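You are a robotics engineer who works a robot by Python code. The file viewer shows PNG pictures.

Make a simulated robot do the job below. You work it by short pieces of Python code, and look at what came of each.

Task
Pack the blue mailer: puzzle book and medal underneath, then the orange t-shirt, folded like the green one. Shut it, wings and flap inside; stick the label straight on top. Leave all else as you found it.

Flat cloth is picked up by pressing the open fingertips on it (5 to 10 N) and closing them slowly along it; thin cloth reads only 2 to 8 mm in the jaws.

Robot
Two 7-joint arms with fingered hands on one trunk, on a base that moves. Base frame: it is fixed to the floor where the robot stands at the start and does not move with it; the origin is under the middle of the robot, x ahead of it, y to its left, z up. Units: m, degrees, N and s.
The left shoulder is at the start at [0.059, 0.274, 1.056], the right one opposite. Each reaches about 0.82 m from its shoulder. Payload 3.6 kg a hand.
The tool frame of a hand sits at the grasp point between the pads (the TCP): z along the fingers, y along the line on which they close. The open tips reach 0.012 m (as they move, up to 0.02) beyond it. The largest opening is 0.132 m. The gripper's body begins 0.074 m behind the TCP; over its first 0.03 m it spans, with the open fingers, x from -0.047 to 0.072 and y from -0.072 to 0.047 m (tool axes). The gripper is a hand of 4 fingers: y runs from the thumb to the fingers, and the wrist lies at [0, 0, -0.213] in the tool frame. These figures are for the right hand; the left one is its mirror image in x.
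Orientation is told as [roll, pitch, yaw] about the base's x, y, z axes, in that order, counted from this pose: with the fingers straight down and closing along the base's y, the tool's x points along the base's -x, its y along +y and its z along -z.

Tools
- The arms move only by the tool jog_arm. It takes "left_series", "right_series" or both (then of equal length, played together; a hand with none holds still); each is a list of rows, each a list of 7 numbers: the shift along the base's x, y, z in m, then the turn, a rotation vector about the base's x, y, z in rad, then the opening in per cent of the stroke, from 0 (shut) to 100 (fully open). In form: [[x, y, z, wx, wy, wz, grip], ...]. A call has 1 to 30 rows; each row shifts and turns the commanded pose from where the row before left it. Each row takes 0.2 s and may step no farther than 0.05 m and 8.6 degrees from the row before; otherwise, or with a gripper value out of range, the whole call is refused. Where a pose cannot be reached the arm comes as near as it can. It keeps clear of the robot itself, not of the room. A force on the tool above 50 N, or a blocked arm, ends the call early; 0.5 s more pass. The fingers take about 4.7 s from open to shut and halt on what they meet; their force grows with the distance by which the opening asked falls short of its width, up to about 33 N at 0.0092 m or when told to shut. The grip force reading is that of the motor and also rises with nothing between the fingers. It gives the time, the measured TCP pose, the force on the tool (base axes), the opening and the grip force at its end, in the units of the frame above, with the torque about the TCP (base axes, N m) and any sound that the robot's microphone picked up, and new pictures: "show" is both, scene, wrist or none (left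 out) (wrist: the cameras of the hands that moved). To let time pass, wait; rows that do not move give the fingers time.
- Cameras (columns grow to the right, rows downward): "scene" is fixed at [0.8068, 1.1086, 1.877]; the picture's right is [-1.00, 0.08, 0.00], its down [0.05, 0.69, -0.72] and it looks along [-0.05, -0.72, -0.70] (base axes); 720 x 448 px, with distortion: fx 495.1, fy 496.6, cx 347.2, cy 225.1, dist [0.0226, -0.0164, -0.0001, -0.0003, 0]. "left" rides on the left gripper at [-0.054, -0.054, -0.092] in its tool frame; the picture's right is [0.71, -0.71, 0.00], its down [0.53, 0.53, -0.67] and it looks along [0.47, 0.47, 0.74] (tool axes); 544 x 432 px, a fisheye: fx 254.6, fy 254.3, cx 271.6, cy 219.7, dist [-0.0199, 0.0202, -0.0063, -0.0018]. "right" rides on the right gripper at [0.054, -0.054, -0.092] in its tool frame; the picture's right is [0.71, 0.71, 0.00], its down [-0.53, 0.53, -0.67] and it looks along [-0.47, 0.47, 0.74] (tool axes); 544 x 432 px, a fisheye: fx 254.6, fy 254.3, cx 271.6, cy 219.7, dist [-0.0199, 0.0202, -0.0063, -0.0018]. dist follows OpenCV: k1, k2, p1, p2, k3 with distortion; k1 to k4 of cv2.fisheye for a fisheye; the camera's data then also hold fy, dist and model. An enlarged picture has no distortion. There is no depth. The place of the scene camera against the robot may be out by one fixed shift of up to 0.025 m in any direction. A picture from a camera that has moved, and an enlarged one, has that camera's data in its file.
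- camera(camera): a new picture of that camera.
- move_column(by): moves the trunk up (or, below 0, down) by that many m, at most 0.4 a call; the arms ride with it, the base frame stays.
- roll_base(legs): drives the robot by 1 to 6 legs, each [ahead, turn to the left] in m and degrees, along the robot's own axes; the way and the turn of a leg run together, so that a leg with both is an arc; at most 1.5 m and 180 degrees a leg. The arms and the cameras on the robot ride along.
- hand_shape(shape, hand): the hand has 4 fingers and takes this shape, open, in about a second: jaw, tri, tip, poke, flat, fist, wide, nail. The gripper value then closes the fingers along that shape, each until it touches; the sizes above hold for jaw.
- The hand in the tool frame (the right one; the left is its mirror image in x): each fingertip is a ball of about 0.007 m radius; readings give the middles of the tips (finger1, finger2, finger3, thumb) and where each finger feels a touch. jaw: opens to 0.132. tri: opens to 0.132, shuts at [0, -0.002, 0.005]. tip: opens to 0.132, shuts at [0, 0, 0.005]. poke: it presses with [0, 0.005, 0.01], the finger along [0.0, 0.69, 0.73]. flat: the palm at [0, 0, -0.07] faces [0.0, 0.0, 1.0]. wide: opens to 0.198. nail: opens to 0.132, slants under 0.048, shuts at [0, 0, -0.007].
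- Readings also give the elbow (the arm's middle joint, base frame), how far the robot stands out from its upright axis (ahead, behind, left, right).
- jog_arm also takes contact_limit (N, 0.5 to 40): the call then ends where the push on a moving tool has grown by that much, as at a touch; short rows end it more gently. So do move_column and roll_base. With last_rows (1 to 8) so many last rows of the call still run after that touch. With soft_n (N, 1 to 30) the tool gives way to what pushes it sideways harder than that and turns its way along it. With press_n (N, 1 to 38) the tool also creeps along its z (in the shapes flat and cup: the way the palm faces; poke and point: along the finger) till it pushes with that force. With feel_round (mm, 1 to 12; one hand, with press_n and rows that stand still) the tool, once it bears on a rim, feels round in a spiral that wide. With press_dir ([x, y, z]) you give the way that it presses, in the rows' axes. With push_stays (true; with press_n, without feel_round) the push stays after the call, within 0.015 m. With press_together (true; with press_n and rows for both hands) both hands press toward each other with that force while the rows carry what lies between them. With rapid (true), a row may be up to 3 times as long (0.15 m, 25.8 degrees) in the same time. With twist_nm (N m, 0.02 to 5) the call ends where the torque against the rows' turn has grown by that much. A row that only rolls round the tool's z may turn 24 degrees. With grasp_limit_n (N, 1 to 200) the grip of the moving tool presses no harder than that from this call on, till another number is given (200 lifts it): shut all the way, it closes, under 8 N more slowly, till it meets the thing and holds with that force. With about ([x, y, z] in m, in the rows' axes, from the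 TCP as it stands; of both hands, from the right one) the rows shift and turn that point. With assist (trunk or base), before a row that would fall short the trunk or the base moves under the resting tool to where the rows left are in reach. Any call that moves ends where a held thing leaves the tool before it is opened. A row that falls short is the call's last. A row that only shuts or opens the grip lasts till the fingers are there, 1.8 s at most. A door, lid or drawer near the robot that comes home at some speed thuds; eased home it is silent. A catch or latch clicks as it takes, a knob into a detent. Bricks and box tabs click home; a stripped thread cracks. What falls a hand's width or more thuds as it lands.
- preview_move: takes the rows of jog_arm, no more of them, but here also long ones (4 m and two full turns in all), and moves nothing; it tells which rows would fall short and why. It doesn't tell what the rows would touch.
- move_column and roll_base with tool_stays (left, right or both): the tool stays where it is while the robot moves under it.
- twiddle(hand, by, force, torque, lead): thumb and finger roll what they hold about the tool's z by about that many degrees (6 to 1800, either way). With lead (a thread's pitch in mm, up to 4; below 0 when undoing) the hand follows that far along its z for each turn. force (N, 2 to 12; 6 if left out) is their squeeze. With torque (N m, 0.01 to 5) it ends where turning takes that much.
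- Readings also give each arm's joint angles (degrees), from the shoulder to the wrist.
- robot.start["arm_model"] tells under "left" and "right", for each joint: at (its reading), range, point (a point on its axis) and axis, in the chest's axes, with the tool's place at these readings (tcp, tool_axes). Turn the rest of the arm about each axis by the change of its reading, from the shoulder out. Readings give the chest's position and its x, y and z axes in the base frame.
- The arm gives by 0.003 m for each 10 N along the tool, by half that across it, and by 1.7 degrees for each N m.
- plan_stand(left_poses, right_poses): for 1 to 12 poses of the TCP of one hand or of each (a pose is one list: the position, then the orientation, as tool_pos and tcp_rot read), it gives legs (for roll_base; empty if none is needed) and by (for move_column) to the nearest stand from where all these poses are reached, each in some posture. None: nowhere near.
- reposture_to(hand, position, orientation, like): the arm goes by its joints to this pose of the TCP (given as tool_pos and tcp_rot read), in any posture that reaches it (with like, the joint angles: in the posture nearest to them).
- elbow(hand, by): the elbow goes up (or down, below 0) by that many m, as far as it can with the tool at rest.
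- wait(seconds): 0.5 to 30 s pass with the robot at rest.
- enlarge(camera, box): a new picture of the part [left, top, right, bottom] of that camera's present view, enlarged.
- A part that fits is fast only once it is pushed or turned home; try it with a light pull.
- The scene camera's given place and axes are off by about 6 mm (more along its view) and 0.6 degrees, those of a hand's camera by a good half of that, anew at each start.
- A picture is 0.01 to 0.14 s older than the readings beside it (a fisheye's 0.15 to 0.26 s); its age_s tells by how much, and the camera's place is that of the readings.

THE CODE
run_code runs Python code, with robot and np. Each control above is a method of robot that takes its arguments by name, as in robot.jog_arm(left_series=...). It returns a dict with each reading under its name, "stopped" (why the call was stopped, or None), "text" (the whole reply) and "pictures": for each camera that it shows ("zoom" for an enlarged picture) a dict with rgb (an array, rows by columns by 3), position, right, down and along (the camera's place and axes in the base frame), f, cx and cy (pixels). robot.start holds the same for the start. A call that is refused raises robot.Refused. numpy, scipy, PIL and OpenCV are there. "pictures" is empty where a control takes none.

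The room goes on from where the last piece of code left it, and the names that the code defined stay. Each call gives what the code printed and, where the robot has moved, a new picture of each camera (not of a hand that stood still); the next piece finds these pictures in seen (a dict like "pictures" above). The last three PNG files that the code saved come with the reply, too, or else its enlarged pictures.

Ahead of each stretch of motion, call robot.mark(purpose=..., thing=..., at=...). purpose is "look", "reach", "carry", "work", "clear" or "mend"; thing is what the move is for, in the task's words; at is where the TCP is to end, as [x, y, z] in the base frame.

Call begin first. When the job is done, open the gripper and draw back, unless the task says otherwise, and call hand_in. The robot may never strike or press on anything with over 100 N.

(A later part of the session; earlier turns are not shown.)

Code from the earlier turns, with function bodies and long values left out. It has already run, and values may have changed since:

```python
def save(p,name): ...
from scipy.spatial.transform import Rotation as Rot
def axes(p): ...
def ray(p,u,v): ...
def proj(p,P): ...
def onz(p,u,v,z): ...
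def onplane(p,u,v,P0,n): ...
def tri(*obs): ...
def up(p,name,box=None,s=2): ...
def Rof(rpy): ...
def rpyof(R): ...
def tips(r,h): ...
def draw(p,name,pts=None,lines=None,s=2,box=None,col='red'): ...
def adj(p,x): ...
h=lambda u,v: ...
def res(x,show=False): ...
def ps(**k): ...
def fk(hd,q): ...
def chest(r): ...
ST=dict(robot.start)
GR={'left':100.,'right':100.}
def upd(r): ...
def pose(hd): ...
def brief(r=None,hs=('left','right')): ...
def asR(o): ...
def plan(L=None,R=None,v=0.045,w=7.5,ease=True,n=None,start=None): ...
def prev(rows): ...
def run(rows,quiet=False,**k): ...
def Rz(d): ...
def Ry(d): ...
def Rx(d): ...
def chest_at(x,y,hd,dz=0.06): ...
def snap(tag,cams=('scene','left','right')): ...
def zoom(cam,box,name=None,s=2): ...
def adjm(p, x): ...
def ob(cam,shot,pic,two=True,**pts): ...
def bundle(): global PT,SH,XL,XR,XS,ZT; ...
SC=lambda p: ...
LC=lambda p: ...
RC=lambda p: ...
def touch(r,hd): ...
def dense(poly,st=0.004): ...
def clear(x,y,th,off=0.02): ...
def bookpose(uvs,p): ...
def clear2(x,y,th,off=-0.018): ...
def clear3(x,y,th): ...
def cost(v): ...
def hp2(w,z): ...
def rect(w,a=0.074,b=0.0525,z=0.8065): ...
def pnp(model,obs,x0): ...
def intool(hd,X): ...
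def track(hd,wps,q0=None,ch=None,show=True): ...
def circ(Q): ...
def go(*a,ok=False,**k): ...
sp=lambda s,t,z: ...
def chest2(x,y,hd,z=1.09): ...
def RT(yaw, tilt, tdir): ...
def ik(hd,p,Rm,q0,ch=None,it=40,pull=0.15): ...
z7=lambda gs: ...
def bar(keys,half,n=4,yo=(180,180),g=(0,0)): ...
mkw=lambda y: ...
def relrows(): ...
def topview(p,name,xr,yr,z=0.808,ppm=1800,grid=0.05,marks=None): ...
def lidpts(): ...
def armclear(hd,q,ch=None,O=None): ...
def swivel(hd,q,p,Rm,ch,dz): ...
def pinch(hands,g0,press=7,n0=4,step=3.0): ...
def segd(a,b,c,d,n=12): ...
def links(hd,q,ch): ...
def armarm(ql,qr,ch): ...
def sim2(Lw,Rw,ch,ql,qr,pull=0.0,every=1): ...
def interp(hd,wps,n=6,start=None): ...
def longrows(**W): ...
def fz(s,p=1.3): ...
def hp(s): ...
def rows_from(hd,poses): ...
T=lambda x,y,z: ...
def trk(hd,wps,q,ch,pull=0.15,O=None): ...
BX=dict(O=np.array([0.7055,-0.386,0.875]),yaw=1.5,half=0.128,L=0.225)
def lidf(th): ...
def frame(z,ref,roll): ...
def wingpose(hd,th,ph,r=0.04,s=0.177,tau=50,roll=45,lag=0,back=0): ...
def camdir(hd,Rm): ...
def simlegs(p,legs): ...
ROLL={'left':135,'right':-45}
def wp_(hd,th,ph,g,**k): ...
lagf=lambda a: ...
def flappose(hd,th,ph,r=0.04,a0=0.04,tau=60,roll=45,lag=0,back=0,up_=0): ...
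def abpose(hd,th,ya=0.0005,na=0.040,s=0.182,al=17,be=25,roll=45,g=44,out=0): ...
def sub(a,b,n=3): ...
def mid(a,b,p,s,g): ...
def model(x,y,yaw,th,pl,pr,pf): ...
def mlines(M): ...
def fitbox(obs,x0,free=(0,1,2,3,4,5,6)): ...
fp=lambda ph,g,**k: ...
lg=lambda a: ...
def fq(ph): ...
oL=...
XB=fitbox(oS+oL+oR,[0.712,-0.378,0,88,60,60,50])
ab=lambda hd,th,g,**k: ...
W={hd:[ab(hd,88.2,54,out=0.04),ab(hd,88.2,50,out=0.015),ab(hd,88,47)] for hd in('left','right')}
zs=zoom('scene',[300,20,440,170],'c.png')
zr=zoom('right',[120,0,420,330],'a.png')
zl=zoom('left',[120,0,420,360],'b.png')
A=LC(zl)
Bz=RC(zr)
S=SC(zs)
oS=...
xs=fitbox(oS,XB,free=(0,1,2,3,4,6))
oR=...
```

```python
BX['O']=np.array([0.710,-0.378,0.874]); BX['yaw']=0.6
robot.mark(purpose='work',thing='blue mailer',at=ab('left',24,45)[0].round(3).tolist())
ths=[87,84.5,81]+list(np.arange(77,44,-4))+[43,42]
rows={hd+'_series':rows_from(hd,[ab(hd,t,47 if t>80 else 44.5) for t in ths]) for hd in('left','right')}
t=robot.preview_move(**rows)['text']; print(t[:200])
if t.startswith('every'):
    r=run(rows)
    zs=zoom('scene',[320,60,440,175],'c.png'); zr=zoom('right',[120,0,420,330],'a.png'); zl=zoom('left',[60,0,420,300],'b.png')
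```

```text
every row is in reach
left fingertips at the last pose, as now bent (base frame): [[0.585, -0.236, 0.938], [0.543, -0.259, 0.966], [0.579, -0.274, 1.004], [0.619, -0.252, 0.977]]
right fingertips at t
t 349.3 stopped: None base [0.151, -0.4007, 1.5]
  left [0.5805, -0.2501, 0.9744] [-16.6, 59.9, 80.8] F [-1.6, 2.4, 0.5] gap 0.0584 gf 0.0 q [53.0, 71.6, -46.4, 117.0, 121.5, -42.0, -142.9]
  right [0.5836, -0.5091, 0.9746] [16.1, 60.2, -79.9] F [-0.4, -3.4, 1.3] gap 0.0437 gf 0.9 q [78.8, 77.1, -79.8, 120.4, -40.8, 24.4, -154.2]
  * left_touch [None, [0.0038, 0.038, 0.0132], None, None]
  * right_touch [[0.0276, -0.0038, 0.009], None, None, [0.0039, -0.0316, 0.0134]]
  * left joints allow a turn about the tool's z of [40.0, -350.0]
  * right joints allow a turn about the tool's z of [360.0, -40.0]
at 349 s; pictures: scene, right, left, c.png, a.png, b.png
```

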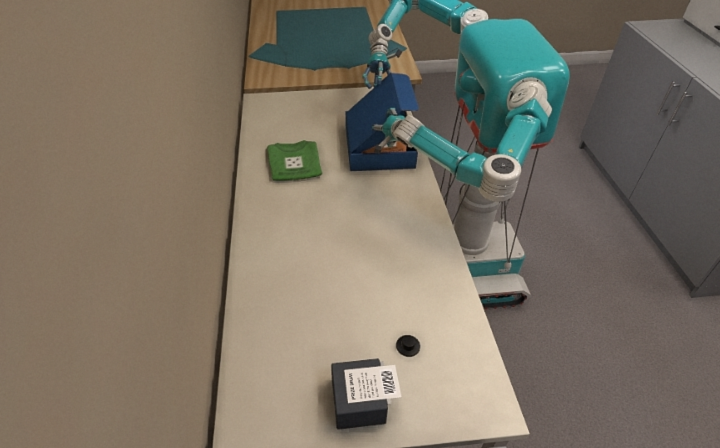

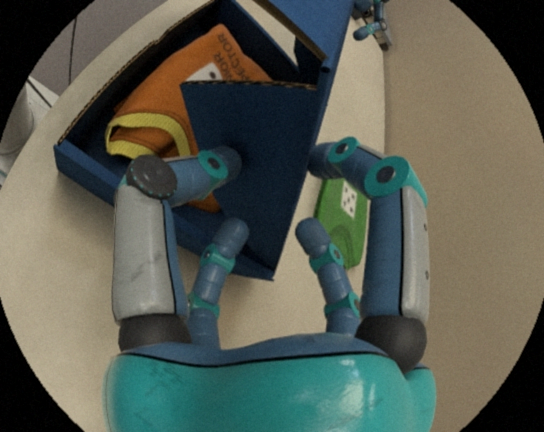

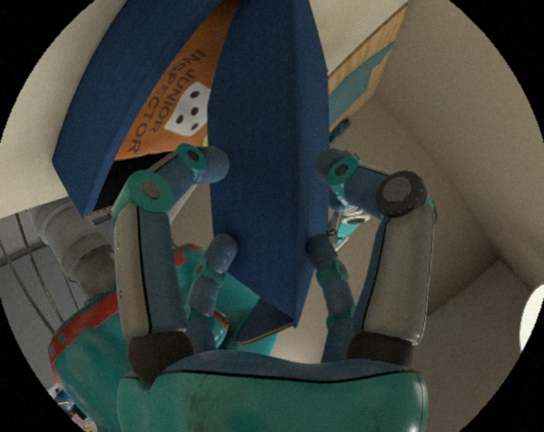

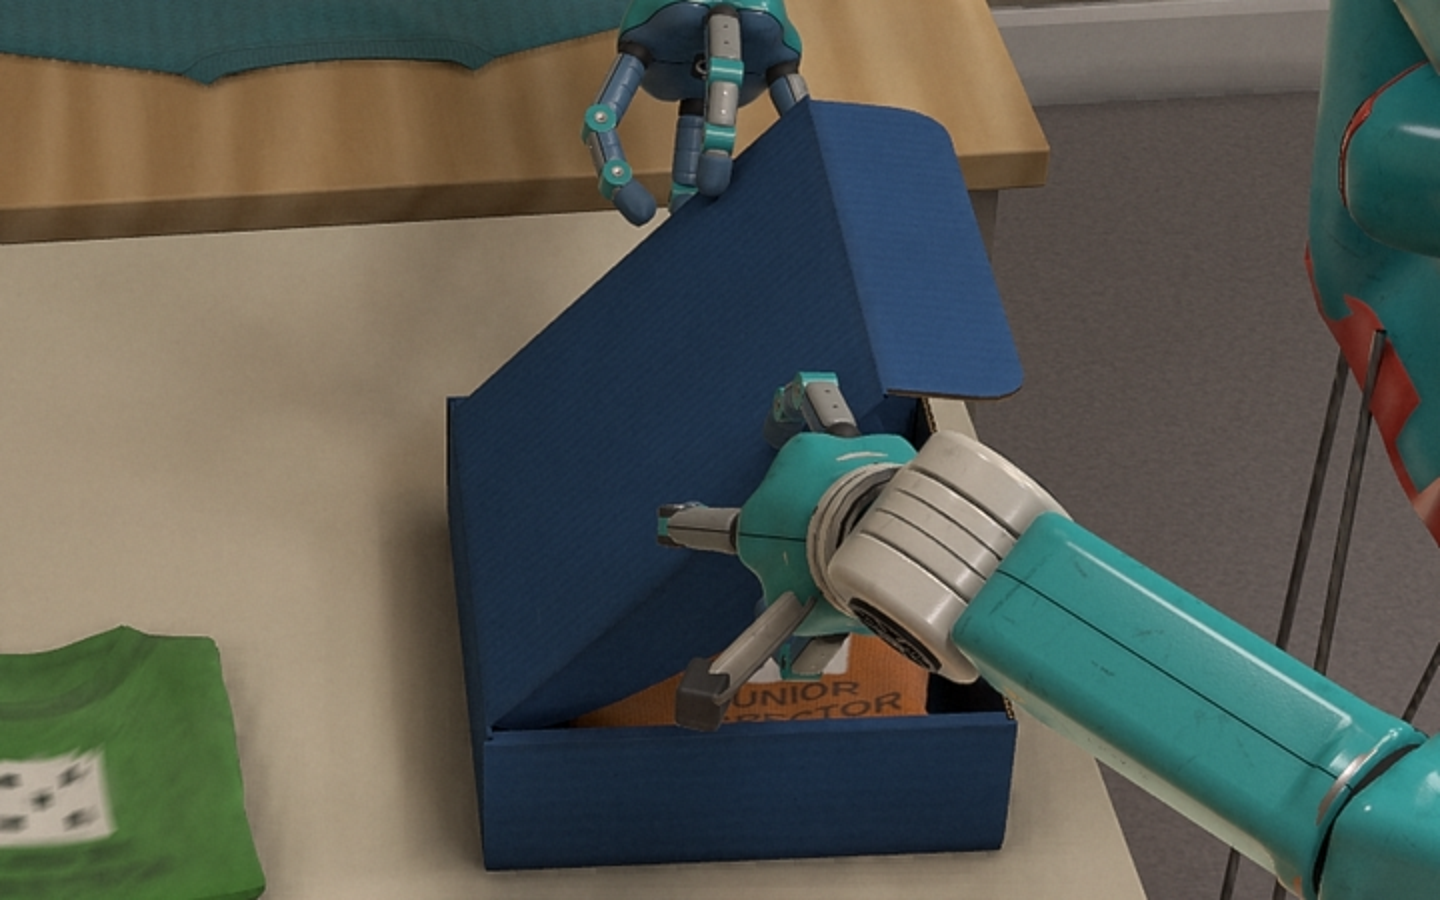

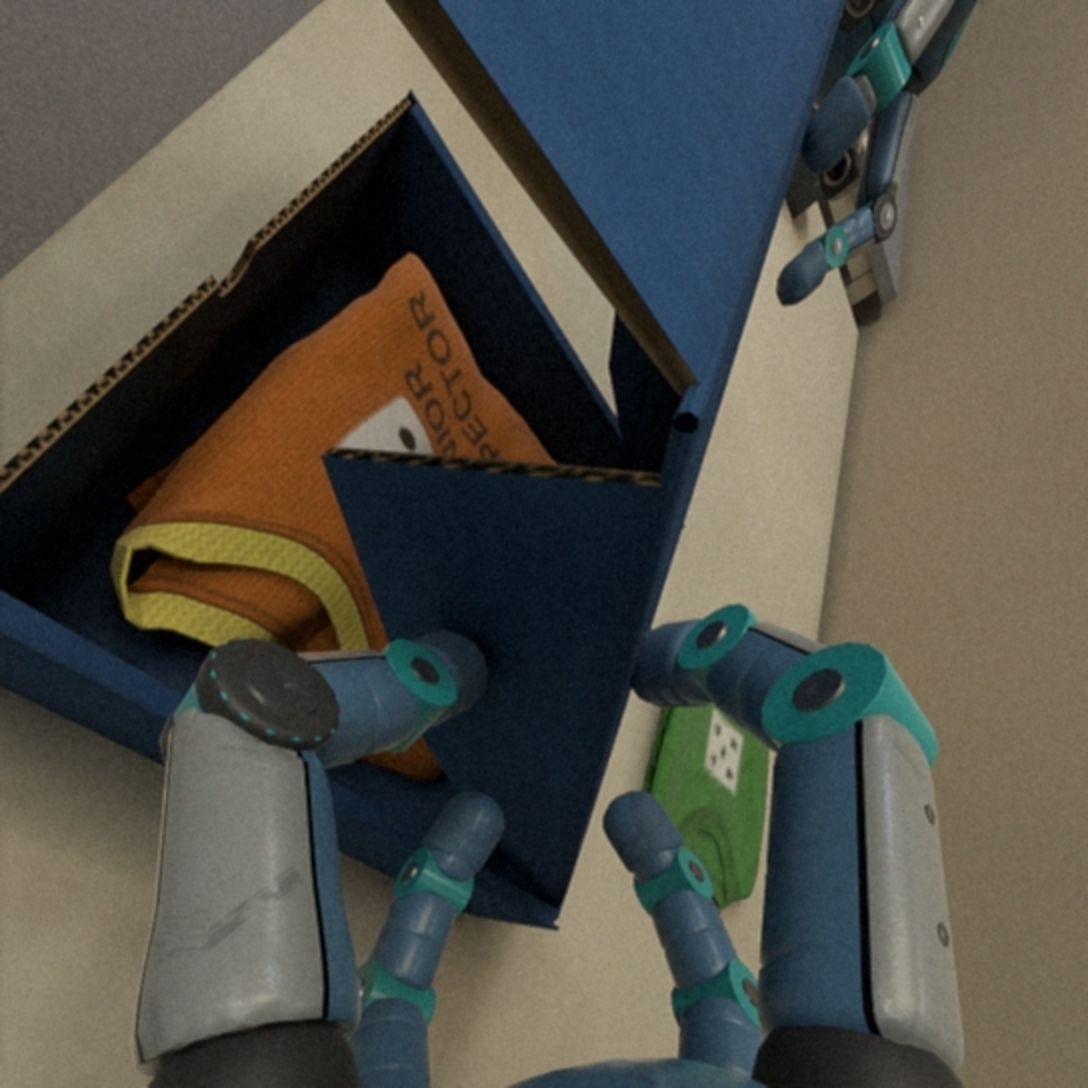

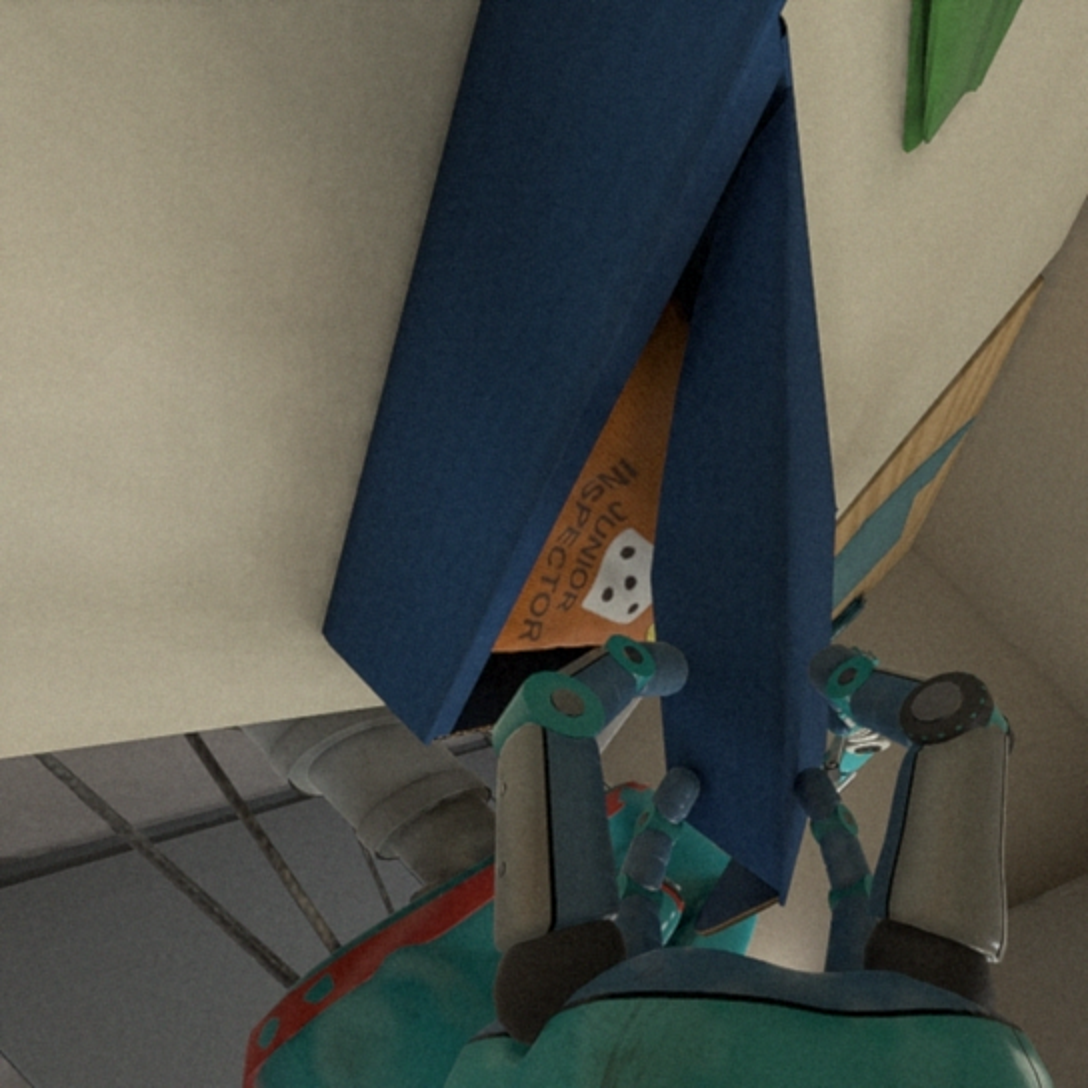

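```python
ths=[41,38,34,30,26.5,24,23]
rows={hd+'_series':rows_from(hd,[ab(hd,t,44.5) for t in ths]) for hd in('left','right')}
t=robot.preview_move(**rows)['text']; print(t[:200])
if t.startswith('every'):
    r=run(rows,contact_limit=6)
    if not r['stopped']:
        robot.mark(purpose='clear',thing='wings',at=ab('left',27,50,out=0.012)[0].round(3).tolist())
        r=go(L=[ab('left',23,47,out=0.011),ab('left',26,50,out=0.012)],R=[ab('right',23,47,out=0.011),ab('right',26,50,out=0.012)],n=5)
    zs=zoom('scene',[320,60,440,175],'c.png'); zr=zoom('right',[60,0,420,330],'a.png'); zl=zoom('left',[60,0,420,340],'b.png')
```

```text
every row is in reach
left fingertips at the last pose, as now bent (base frame): [[0.571, -0.237, 0.896], [0.524, -0.258, 0.907], [0.546, -0.274, 0.952], [0.59, -0.252, 0.94]]
right fingertips at the
t 352.1 stopped: None base [0.151, -0.4007, 1.5]
  left [0.5566, -0.2498, 0.9265] [-47.7, 52.5, 54.5] F [-0.2, 2.1, -1.0] gap 0.0577 gf 0.1 q [40.4, 73.8, -46.6, 126.7, 106.7, -25.7, -154.0]
  right [0.5584, -0.5085, 0.9266] [47.7, 52.5, -53.4] F [-0.1, -3.0, 1.8] gap 0.0437 gf 1.1 q [75.9, 78.4, -90.5, 130.6, -68.6, 2.0, -151.9]
  * left_touch [None, [0.004, 0.035, 0.0131], None, None]
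  * right_touch [[0.0302, -0.0036, 0.0104], None, None, [0.004, -0.0311, 0.0136]]
  * left joints allow a turn about the tool's z of [20.0, -360.0]
  * right joints allow a turn about the tool's z of [360.0, -40.0]
rows 5 every row is in reach
left fingertips at the last pose, as now bent (base frame): [[0.575, -0.225, 0.905], [0.533, -0.247, 0.919], [0.553, -0.261, 0.963], [0.597, -0.239, 0.948]]
right fingertips at the last pose, as now bent (base frame): [[0.558, -0.5, 0.958], [0.593, -0.519, 0.944], [0.577, -0.53, 0.911], [0.542, -0.515, 0.921]]
t 354.4 stopped: None base [0.151, -0.4007, 1.5]
  left [0.5624, -0.2378, 0.9363] [-43.4, 54.0, 57.9] F [-0.5, 1.1, 1.0] gap 0.0655 gf 0.1 q [41.0, 74.8, -44.7, 124.4, 113.5, -29.6, -156.6]
  right [0.5672, -0.5209, 0.9351] [43.8, 54.1, -56.3] F [-1.4, -1.7, -1.2] gap 0.0651 gf 0.0 q [63.4, 79.0, -73.2, 127.9, -62.7, 12.9, -155.9]
  * left_touch [None, [0.004, 0.0406, 0.013], None, None]
  * right_touch [None, None, None, [0.0042, -0.0437, 0.0131]]
  * left joints allow a turn about the tool's z of [20.0, -360.0]
  * right joints allow a turn about the tool's z of [360.0, -30.0]
at 354 s; pictures: scene, right, left, c.png, a.png, b.png
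```

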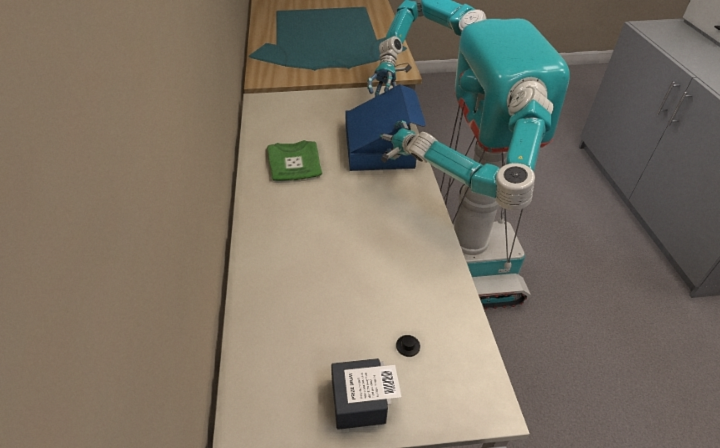

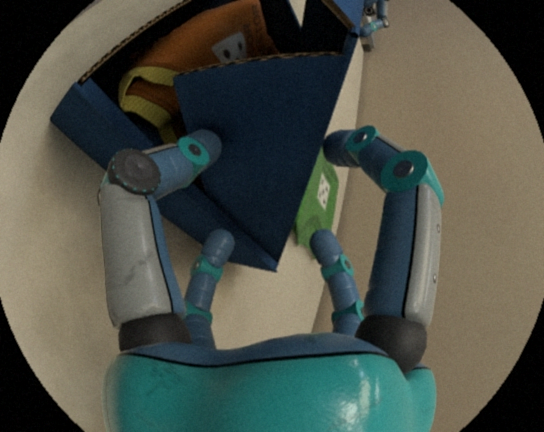

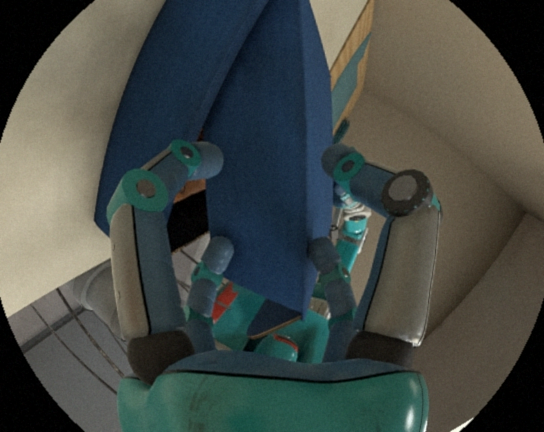

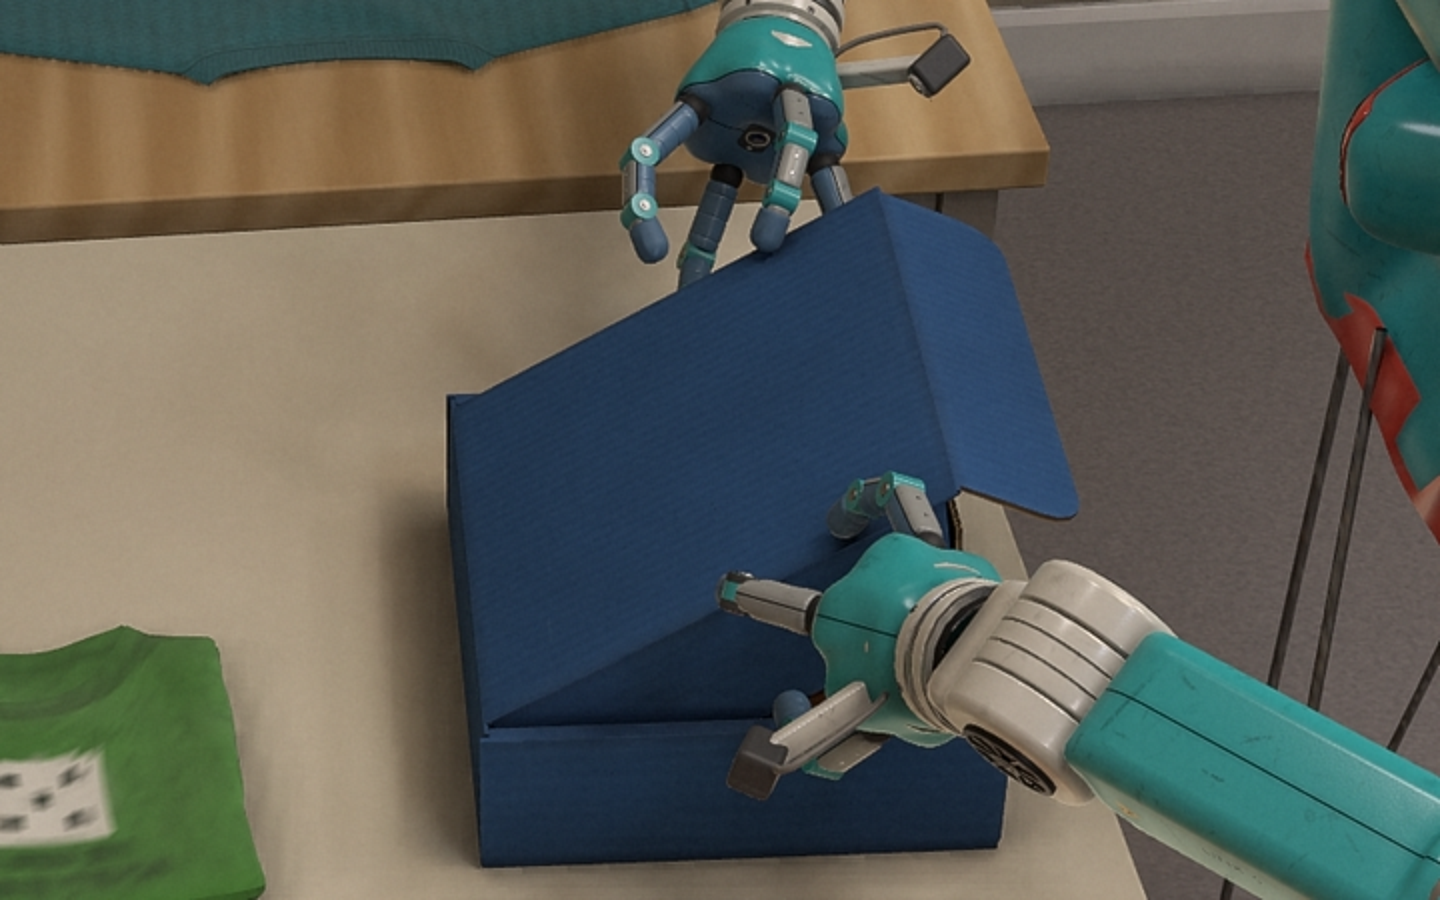

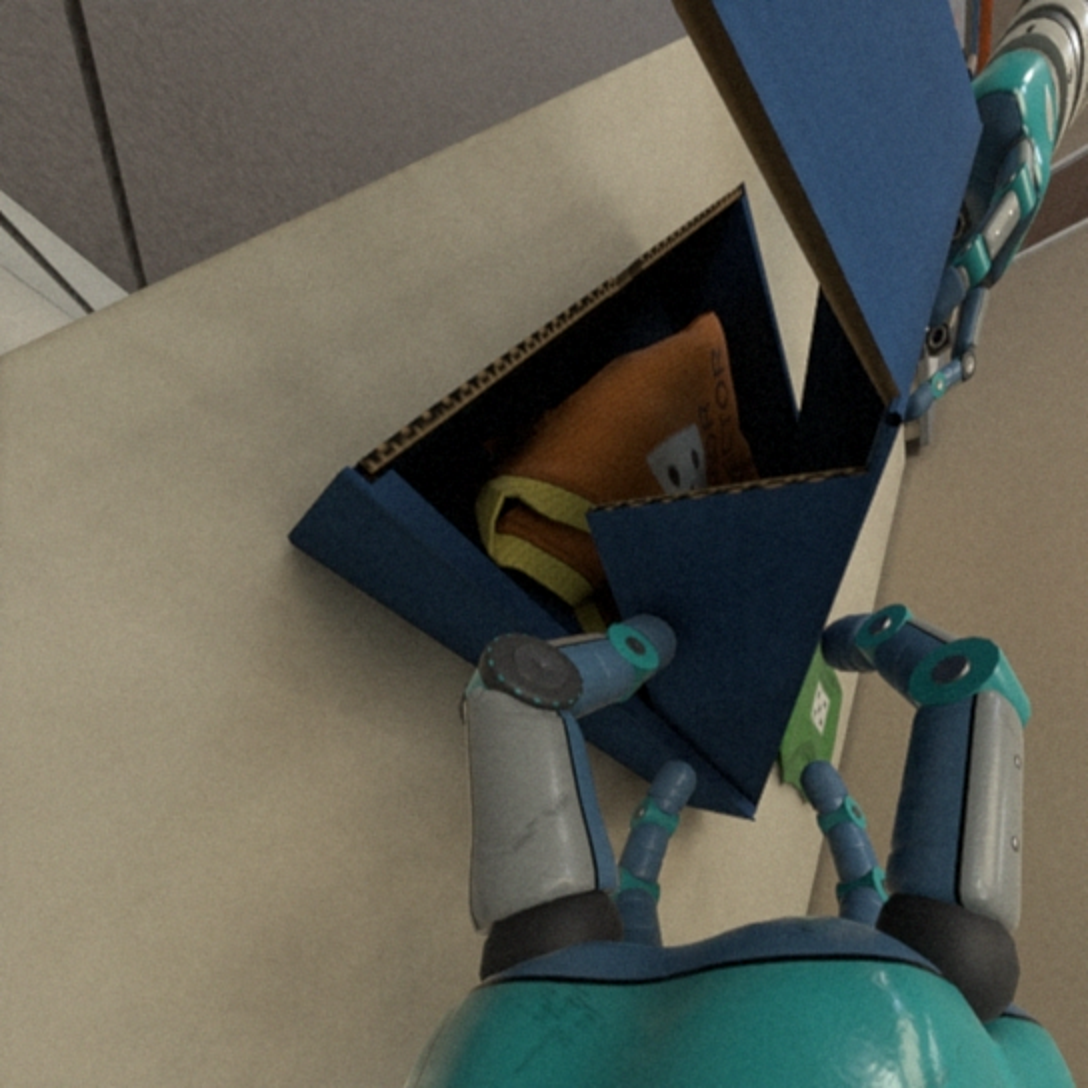

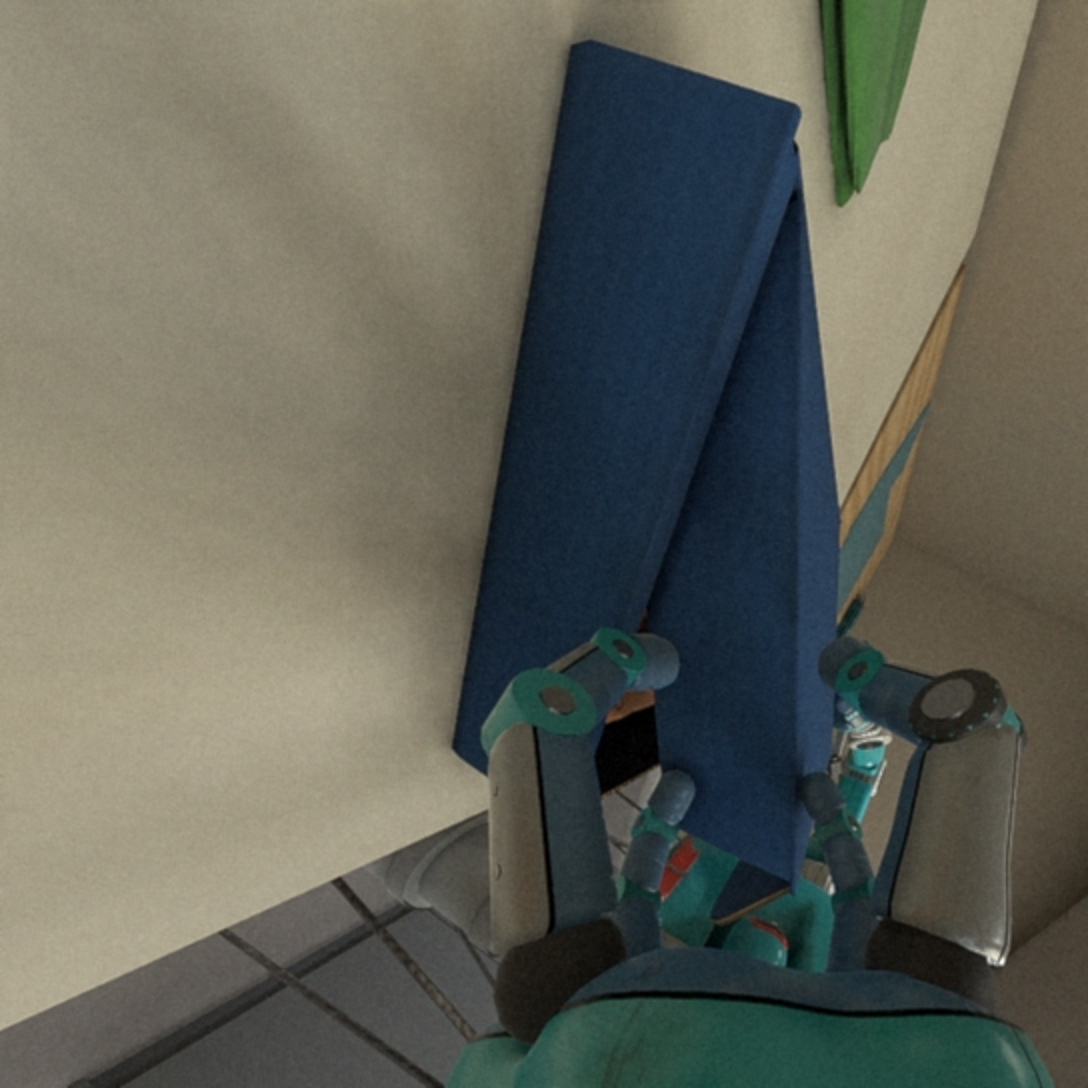

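```python
import inspect
print(BX, GR)
r=robot.camera(camera='scene')
print(r['text'][:1500])
from PIL import Image
Image.fromarray(r['pictures']['scene']['rgb']).resize((1440,896),Image.LANCZOS).save('scene_now.png')
for c in ['left','right']:
    rr=robot.camera(camera=c)
    Image.fromarray(rr['pictures'][c]['rgb']).resize((1088,864),Image.LANCZOS).save(c+'_now.png')
```

```text
<lambda> (gs)
{'O': array([ 0.71 , -0.378,  0.874]), 'yaw': 0.6, 'half': 0.1275, 'L': 0.2235} {'left': 50.0, 'right': 50.0}
taken
at 354 s; pictures: scene_now.png, left_now.png, right_now.png
```

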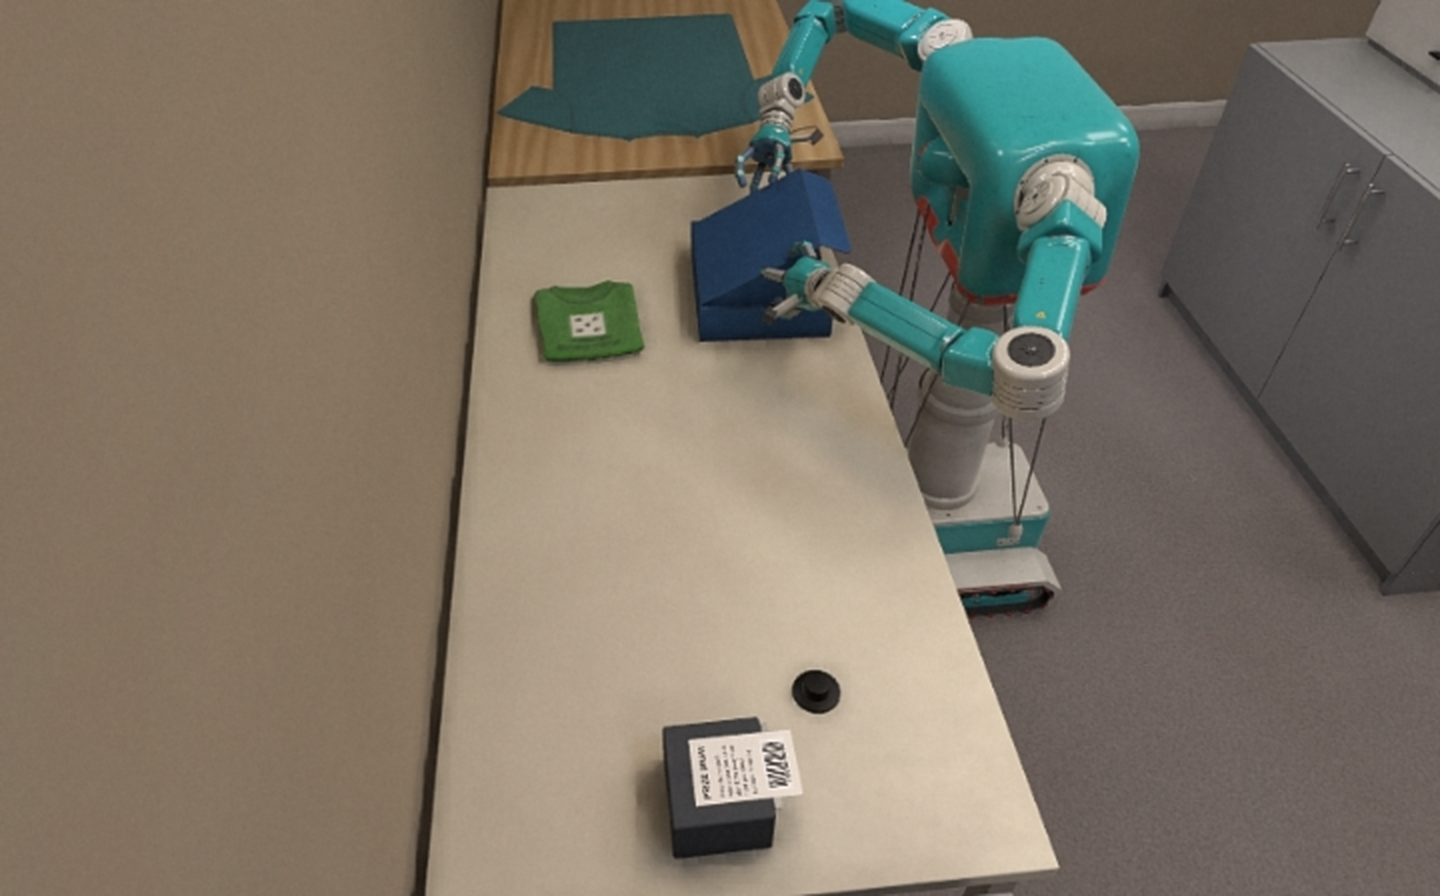

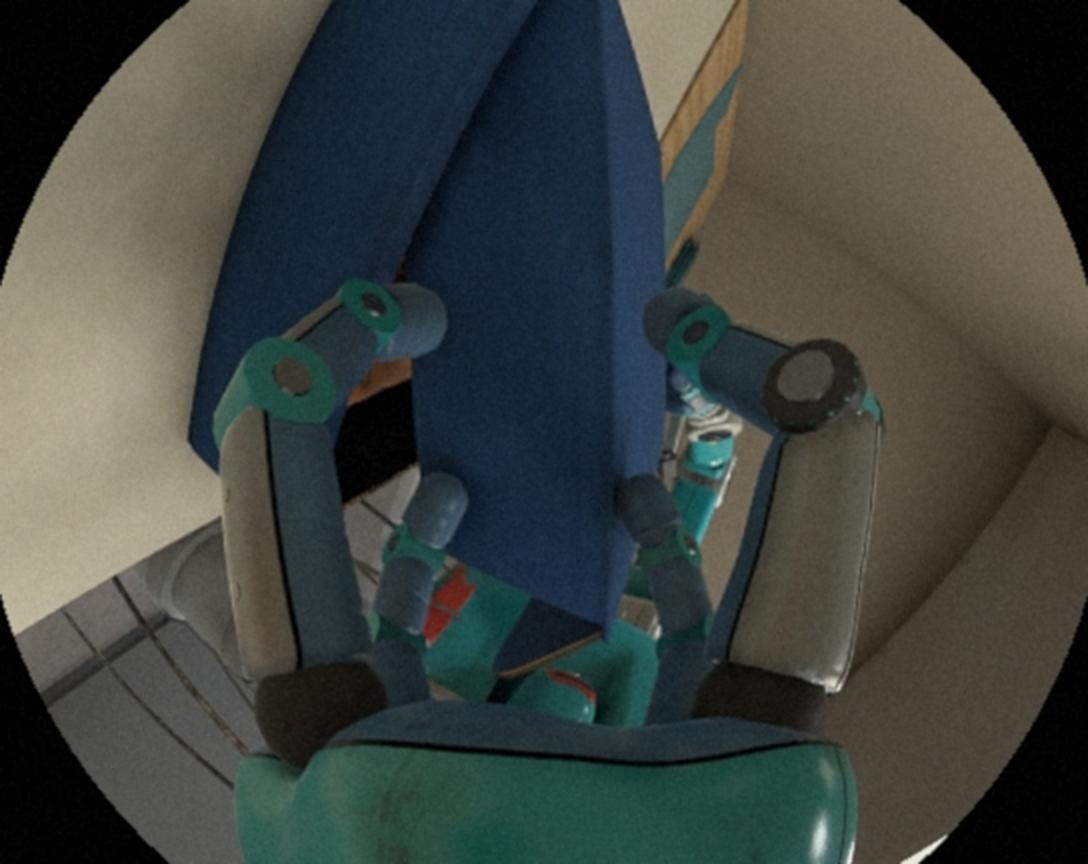

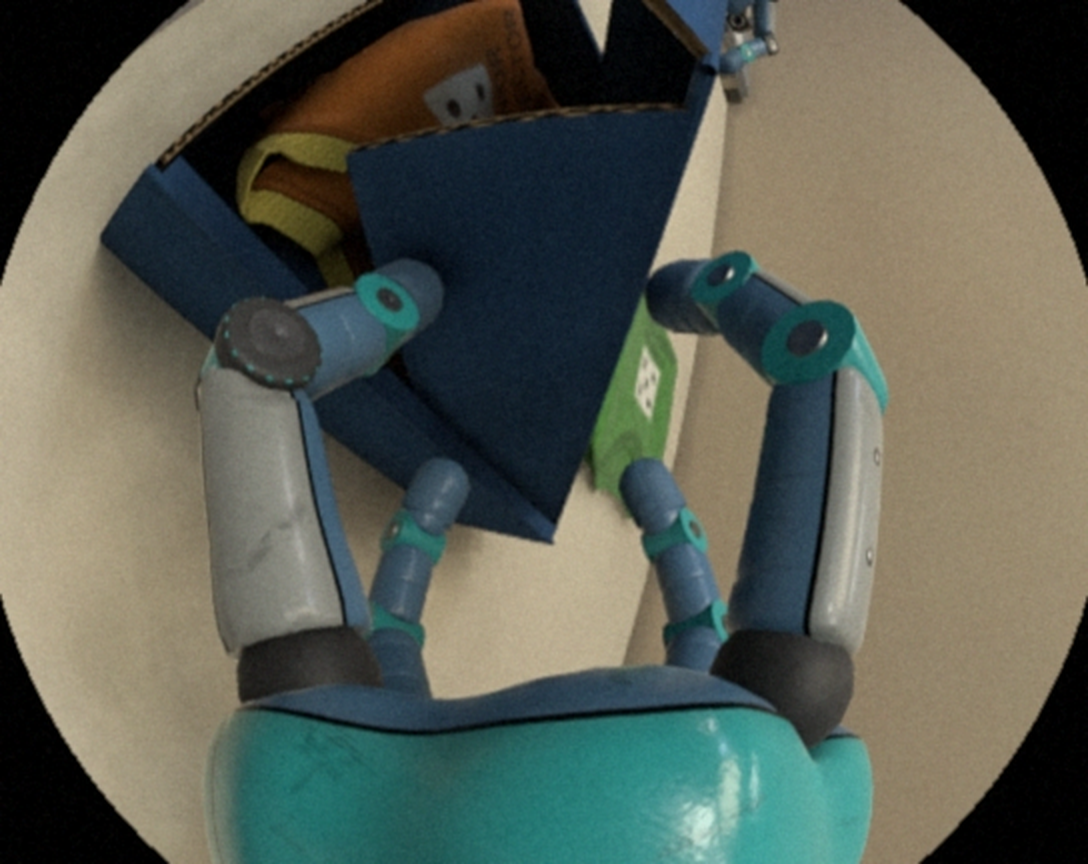

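```python
np.set_printoptions(precision=4,suppress=True)
print(lidf(0), lidf(26))
p,R=flappose('right',20,100,r=0.04,a0=0.04,tau=55,roll=-45)[:2]
print(flappose('right',20,100,r=0.04,a0=0.04,tau=55,roll=-45))
print(model(0.71,-0.378,0.6,26,90,90,53))
print(XB)
```

```text
(array([-0.9999, -0.0105,  0.    ]), array([ 0.,  0., -1.]), array([-0.0105,  0.9999,  0.    ])) (array([-0.8987, -0.0094,  0.4384]), array([-0.4383, -0.0046, -0.8988]), array([-0.0105,  0.9999,  0.    ]))
(array([ 0.4928, -0.4231,  0.907 ]), array([[-0.7728, -0.6198,  0.1362],
       [ 0.5712, -0.5858,  0.575 ],
       [-0.2766,  0.5222,  0.8067]]))
{'hL': array([ 0.7087, -0.2505,  0.874 ]), 'wtL': array([ 0.5053, -0.2526,  0.9087]), 'wmL': array([ 0.5961, -0.2517,  0.8644]), 'wiL': array([ 0.5127, -0.2526,  0.9696]), 'ltL': array([ 0.5078, -0.2526,  0.972 ]), 'ftL': array([ 0.4572, -0.2696,  0.9461]), 'FL': array([ 0.4816, -0.2434,  0.874 ]), 'BL': array([ 0.7096, -0.241 ,  0.874 ]), 'FbL': array([ 0.4816, -0.2434,  0.804 ]), 'BbL': array([ 0.7096, -0.241 ,  0.804 ]), 'hR': array([ 0.7113, -0.5055,  0.874 ]), 'wtR': array([ 0.508 , -0.5076,  0.9087]), 'wmR': array([ 0.5987, -0.5067,  0.8644]), 'wiR': array([ 0.5154, -0.5075,  0.9696]), 'ltR': array([ 0.5105, -0.5076,  0.972 ]), 'ftR': array([ 0.4595, -0.4916,  0.9461]), 'FR': array([ 0.4844, -0.5174,  0.874 ]), 'BR': array([ 0.7124, -0.515 ,  0.874 ]), 'FbR': array([ 0.4844, -0.5174,  0.804 ]), 'BbR': array([ 0.7124, -0.515 ,  0.804 ])}
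[ 0.7115 -0.3778  0.7613 88.2619 60.1793 62.4059 54.5946]
at 354 s; pictures: none, as the robot has not moved
```

```python
Pr=robot.camera(camera='right')['pictures']['right']
p,Rm=pose('right')
print(ST.keys())
print(tips(ST,'right'))
for nm,uv in [('tip',(678,295)),('j2',(727,273)),('j1',(808,340)),('j1out',(885,400)),('base',(790,680)),('baseout',(850,680))]:
    o,d=ray(Pr,*h(*uv)); o=Rm.T@(o-p); d=Rm.T@d
    for y0 in (0,-0.009):
        t=(y0-o[1])/d[1]; print(nm,y0,(o+t*d).round(4))
ch=chest(ST); print(ch)
brief()
```

```text
dict_keys(['stopped', 'text', 'clock', 'left_tool_pos', 'left_tcp_rot', 'left_force', 'left_moment', 'left_finger_gap', 'left_grip_force', 'left_shape', 'left_fingertips', 'left_joint angles', 'left_elbow', 'right_tool_pos', 'right_tcp_rot', 'right_force', 'right_moment', 'right_finger_gap', 'right_grip_force', 'right_shape', 'right_fingertips', 'right_joint angles', 'right_elbow', 'trunk travel left (down, up)', 'robot x, y, heading', 'stands out', 'chest position', 'chest axes', 'pictures', 'arm_model', "left joints allow a turn about the tool's z of", "right joints allow a turn about the tool's z of", 'left_touch', 'left_mean force', 'right_mean force', 'stopped in row 4 (left hand)', 'stopped in row 6 (left hand)', 'stopped in row 21 (left hand)', 'cut short', 'right_touch', 'stopped in row 8 (right hand)'])
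[[ 0.5558 -0.4969  0.9649]
 [ 0.6042 -0.519   0.9494]
 [ 0.581  -0.536   0.9011]
 [ 0.533  -0.5132  0.9156]]
tip 0 [0.0427 0.     0.0091]
tip -0.009 [ 0.0448 -0.009  -0.0075]
j2 0 [0.0547 0.     0.0037]
j2 -0.009 [ 0.0548 -0.009  -0.0121]
j1 0 [ 0.0592  0.     -0.0287]
j1 -0.009 [ 0.0586 -0.009  -0.0391]
j1out 0 [ 0.0632  0.     -0.0475]
j1out -0.009 [ 0.0619 -0.009  -0.0549]
base 0 [ 0.0384  0.     -0.0751]
base -0.009 [ 0.0412 -0.009  -0.0779]
baseout 0 [ 0.0449  0.     -0.078 ]
baseout -0.009 [ 0.0466 -0.009  -0.0803]
(array([ 0.1608, -0.4019,  1.0919]), array([[ 0.9982, -0.0269,  0.0528],
       [ 0.0269,  0.9996,  0.0014],
       [-0.0529,  0.    ,  0.9986]]))
t 354.4 stopped: None base [0.151, -0.4007, 1.5]
  left [0.5624, -0.2378, 0.9363] [-43.4, 54.0, 57.9] F [-0.5, 1.1, 1.0] gap 0.0655 gf 0.1 q [41.0, 74.8, -44.7, 124.4, 113.5, -29.6, -156.6]
  right [0.5672, -0.5209, 0.9351] [43.8, 54.1, -56.3] F [-1.4, -1.7, -1.2] gap 0.0651 gf 0.0 q [63.4, 79.0, -73.2, 127.9, -62.7, 12.9, -155.9]
at 354 s; pictures: none, as the robot has not moved
```

```python
def handpts(p,Rm,g):
    t=g/100
    prof=np.array([[0.007+0.066*t,0.005],[np.interp(t,[0,.5,1],[0.03,0.055,0.072]),np.interp(t,[0,.5,1],[-0.004,-0.010,-0.018])],[np.interp(t,[0,.5,1],[0.048,0.059,0.066]),np.interp(t,[0,.5,1],[-0.033,-0.040,-0.046])],[0.038,-0.085]])
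    S=np.vstack([prof[i]+(prof[i+1]-prof[i])*s for i in range(3) for s in np.linspace(0,1,6)])
    rad=np.repeat([0.007,0.008,0.010],6)
    out=[];rr=[]
    for d in ([1,0],[0,1],[-1,0],[0,-1]):
        out.append(np.c_[S[:,0]*d[0],S[:,0]*d[1],S[:,1]]); rr.append(rad)
    out.append(np.array([[0,0,-0.11],[0,0,-0.14],[0,0,-0.18]])); rr.append([0.047,0.045,0.045])
    return p+np.vstack(out)@Rm.T,np.concatenate(rr)
def boxpts(th,pf,O=None):
    M=model(BX['O'][0],BX['O'][1],BX['yaw'],th,91,91,pf)
    def quad(a,b,c,d,n=30,m=30):
        s=np.linspace(0,1,n)[:,None,None];t=np.linspace(0,1,m)[None,:,None]
        return ((M[a]*(1-s)+M[b]*s)*(1-t)+(M[d]*(1-s)+M[c]*s)*t).reshape(-1,3)
    return dict(lid=quad('hL','hR','ltR','ltL',90,80),flap=quad('ltL','ltR','ftR','ftL',90,20),wl=quad('hL','wiL','wtL','wmL',70,20),wr=quad('hR','wiR','wtR','wmR',70,20),
      back=quad('BL','BR','BbR','BbL',90,25),front=quad('FL','FR','FbR','FbL',90,25),sl=quad('FL','BL','BbL','FbL',80,25),sr=quad('FR','BR','BbR','FbR',80,25))
from scipy.spatial import cKDTree
def clear(hd,p,Rm,g,T):
    P,rr=handpts(np.array(p),Rm,g); cam=np.array(p)+Rm@[(-1 if hd=='left' else 1)*0.06,-0.06,-0.10]
    P=np.vstack([P,cam]); rr=np.r_[rr,0.03]
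    d={k:round(float((t.query(P)[0]-rr).min()),4) for k,t in T.items()}
    d['zmin']=round(float((P[:,2]-rr).min()),3)
    return d
def trees(th,pf): return {k:cKDTree(v) for k,v in boxpts(th,pf).items()}
T26=trees(26,53)
for hd in ('left','right'): print(hd,clear(hd,*pose(hd),50,T26),camdir(hd,pose(hd)[1]))
ql=np.array(ST['left_joint angles']); qr=np.array(ST['right_joint angles'])
p0,R0l=pose('left')
for inw in (0,10,20):
  for roll in (45,135,-45,-135):
    z=np.array([np.sin(np.radians(25)),-np.sin(np.radians(inw)),-0.88])
    Rb=frame(z,np.array([1.,0,0]),roll)
    ang=np.degrees(Rot.from_matrix(Rb@R0l.T).magnitude())
    if ang>120: continue
    print('inw',inw,'roll',roll,'ang',ang.round(),'cam',camdir('left',Rb))
    a=(p0,R0l);b=(None,Rb)
    W=[mid(a,b,[0.58,-0.195,0.955],0.1,50),mid(a,b,[0.70,-0.23,0.96],0.6,50),mid(a,b,[0.785,-0.34,0.93],1,50),(np.array([0.775,-0.378,0.865]),Rb,50)]
    trk('left',W,ql,ch,pull=0)
```

```text
left {'lid': 0.0072, 'flap': 0.0287, 'wl': 0.0006, 'wr': 0.2385, 'back': 0.1264, 'front': 0.0453, 'sl': 0.0274, 'sr': 0.2639, 'zmin': 0.888} [ 0.9  0.4 -0.3]
right {'lid': 0.0069, 'flap': 0.0297, 'wl': 0.2383, 'wr': 0.0003, 'back': 0.1242, 'front': 0.0452, 'sl': 0.2633, 'sr': 0.0261, 'zmin': 0.887} [-0.9  0.4  0.3]
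inw 0 roll 135 ang 71.0 cam [-0.  1. -0.]
l [ 0.58  -0.195  0.955] [-37.  52.  68.] q [  42.   81.  -43.  123.  117.  -32. -153.] err 0.0 elb [0.3  0.17 1.08] lid 0.11
l [ 0.7  -0.23  0.96] [-20.  35. 109.] q [ 76.  62. -63. 108.  75. -56. -90.] err 0.0 elb [0.42 0.09 1.11] lid -0.012
l [ 0.785 -0.34   0.93 ] [-19.  18. 132.] q [ 93.  23. -73.  62.  70. -76. -77.] err 0.0 elb [ 0.51 -0.12  1.12] lid -0.046
l [ 0.775 -0.378  0.865] [-19.  18. 132.] q [ 89.  16. -77.  58.  66. -72. -73.] err 0.0 elb [ 0.5  -0.15  1.09] lid -0.045
inw 0 roll -135 ang 77.0 cam [ 0.9 -0.   0.4]
l [ 0.58  -0.195  0.955] [-41.  47.  58.] q [  42.   78.  -40.  120.  118.  -40. -163.] err 0.0 elb [0.31 0.17 1.07] lid 0.106
l [ 0.7  -0.23  0.96] [-29.  10.  55.] q [  78.   57.  -60.   97.   90.  -66. -158.] err 0.0 elb [0.44 0.07 1.11] lid -0.025
l [ 0.785 -0.34   0.93 ] [-19. -18.  48.] q [  95.   24.  -77.   62.   73.  -74. -166.] err 0.0 elb [ 0.51 -0.12  1.13] lid -0.047
l [ 0.775 -0.378  0.865] [-19. -18.  48.] q [  90.   16.  -79.   58.   68.  -70. -162.] err 0.0 elb [ 0.51 -0.15  1.09] lid -0.045
inw 10 roll 135 ang 66.0 cam [ 0.   1.  -0.2]
l [ 0.58  -0.195  0.955] [-37.  53.  68.] q [  41.   81.  -42.  122.  118.  -33. -155.] err 0.0 elb [0.3  0.17 1.07] lid 0.11
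l [ 0.7  -0.23  0.96] [-15.  40. 111.] q [ 75.  64. -63. 106.  82. -49. -94.] err 0.0 elb [0.42 0.1  1.11] lid -0.013
l [ 0.785 -0.34   0.93 ] [-10.  26. 135.] q [ 90.  29. -72.  67.  75. -68. -75.] err 0.0 elb [ 0.5  -0.08  1.12] lid -0.045
l [ 0.775 -0.378  0.865] [-10.  26. 135.] q [ 87.  22. -76.  64.  70. -63. -70.] err 0.0 elb [ 0.51 -0.11  1.08] lid -0.045
inw 10 roll -135 ang 67.0 cam [0.9 0.1 0.4]
l [ 0.58  -0.195  0.955] [-41.  48.  58.] q [  41.   78.  -39.  120.  119.  -40. -164.] err 0.0 elb [0.3  0.17 1.06] lid 0.106
l [ 0.7  -0.23  0.96] [-33.  16.  55.] q [  74.   59.  -58.   97.   93.  -61. -160.] err 0.0 elb [0.43 0.08 1.1 ] lid -0.023
l [ 0.785 -0.34   0.93 ] [-26.  -9.  50.] q [  91.   29.  -73.   67.   76.  -67. -165.] err 0.0 elb [ 0.5  -0.08  1.12] lid -0.046
l [ 0.775 -0.378  0.865] [-26.  -9.  50.] q [  87.   22.  -76.   64.   70.  -63. -160.] err 0.0 elb [ 0.51 -0.11  1.08] lid -0.045
inw 20 roll 135 ang 63.0 cam [-0.   0.9 -0.4]
l [ 0.58  -0.195  0.955] [-37.  54.  68.] q [  41.   80.  -41.  121.  120.  -33. -156.] err 0.0 elb [0.3  0.17 1.07] lid 0.109
l [ 0.7  -0.23  0.96] [-10.  45. 114.] q [ 73.  65. -64. 105.  89. -44. -99.] err 0.0 elb [0.41 0.1  1.11] lid -0.014
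l [ 0.785 -0.34   0.93 ] [ -1.  32. 139.] q [ 88.  33. -72.  70.  82. -59. -75.] err 0.0 elb [ 0.5  -0.06  1.11] lid -0.046
l [ 0.775 -0.378  0.865] [ -1.  32. 139.] q [ 85.  27. -76.  68.  76. -54. -71.] err 0.0 elb [ 0.5  -0.09  1.08] lid -0.047
inw 20 roll -135 ang 57.0 cam [0.9 0.1 0.4]
l [ 0.58  -0.195  0.955] [-42.  48.  58.] q [  40.   78.  -38.  119.  120.  -39. -164.] err 0.0 elb [0.3  0.17 1.06] lid 0.107
l [ 0.7  -0.23  0.96] [-37.  21.  54.] q [  70.   60.  -55.   97.   97.  -57. -163.] err 0.0 elb [0.42 0.09 1.09] lid -0.021
l [ 0.785 -0.34   0.93 ] [-32.  -1.  50.] q [  87.   33.  -69.   70.   80.  -61. -166.] err 0.0 elb [ 0.5  -0.06  1.1 ] lid -0.046
l [ 0.775 -0.378  0.865] [-32.  -1.  50.] q [  83.   26.  -72.   67.   73.  -56. -161.] err 0.0 elb [ 0.5  -0.09  1.07] lid -0.047
at 354 s; pictures: none, as the robot has not moved
```

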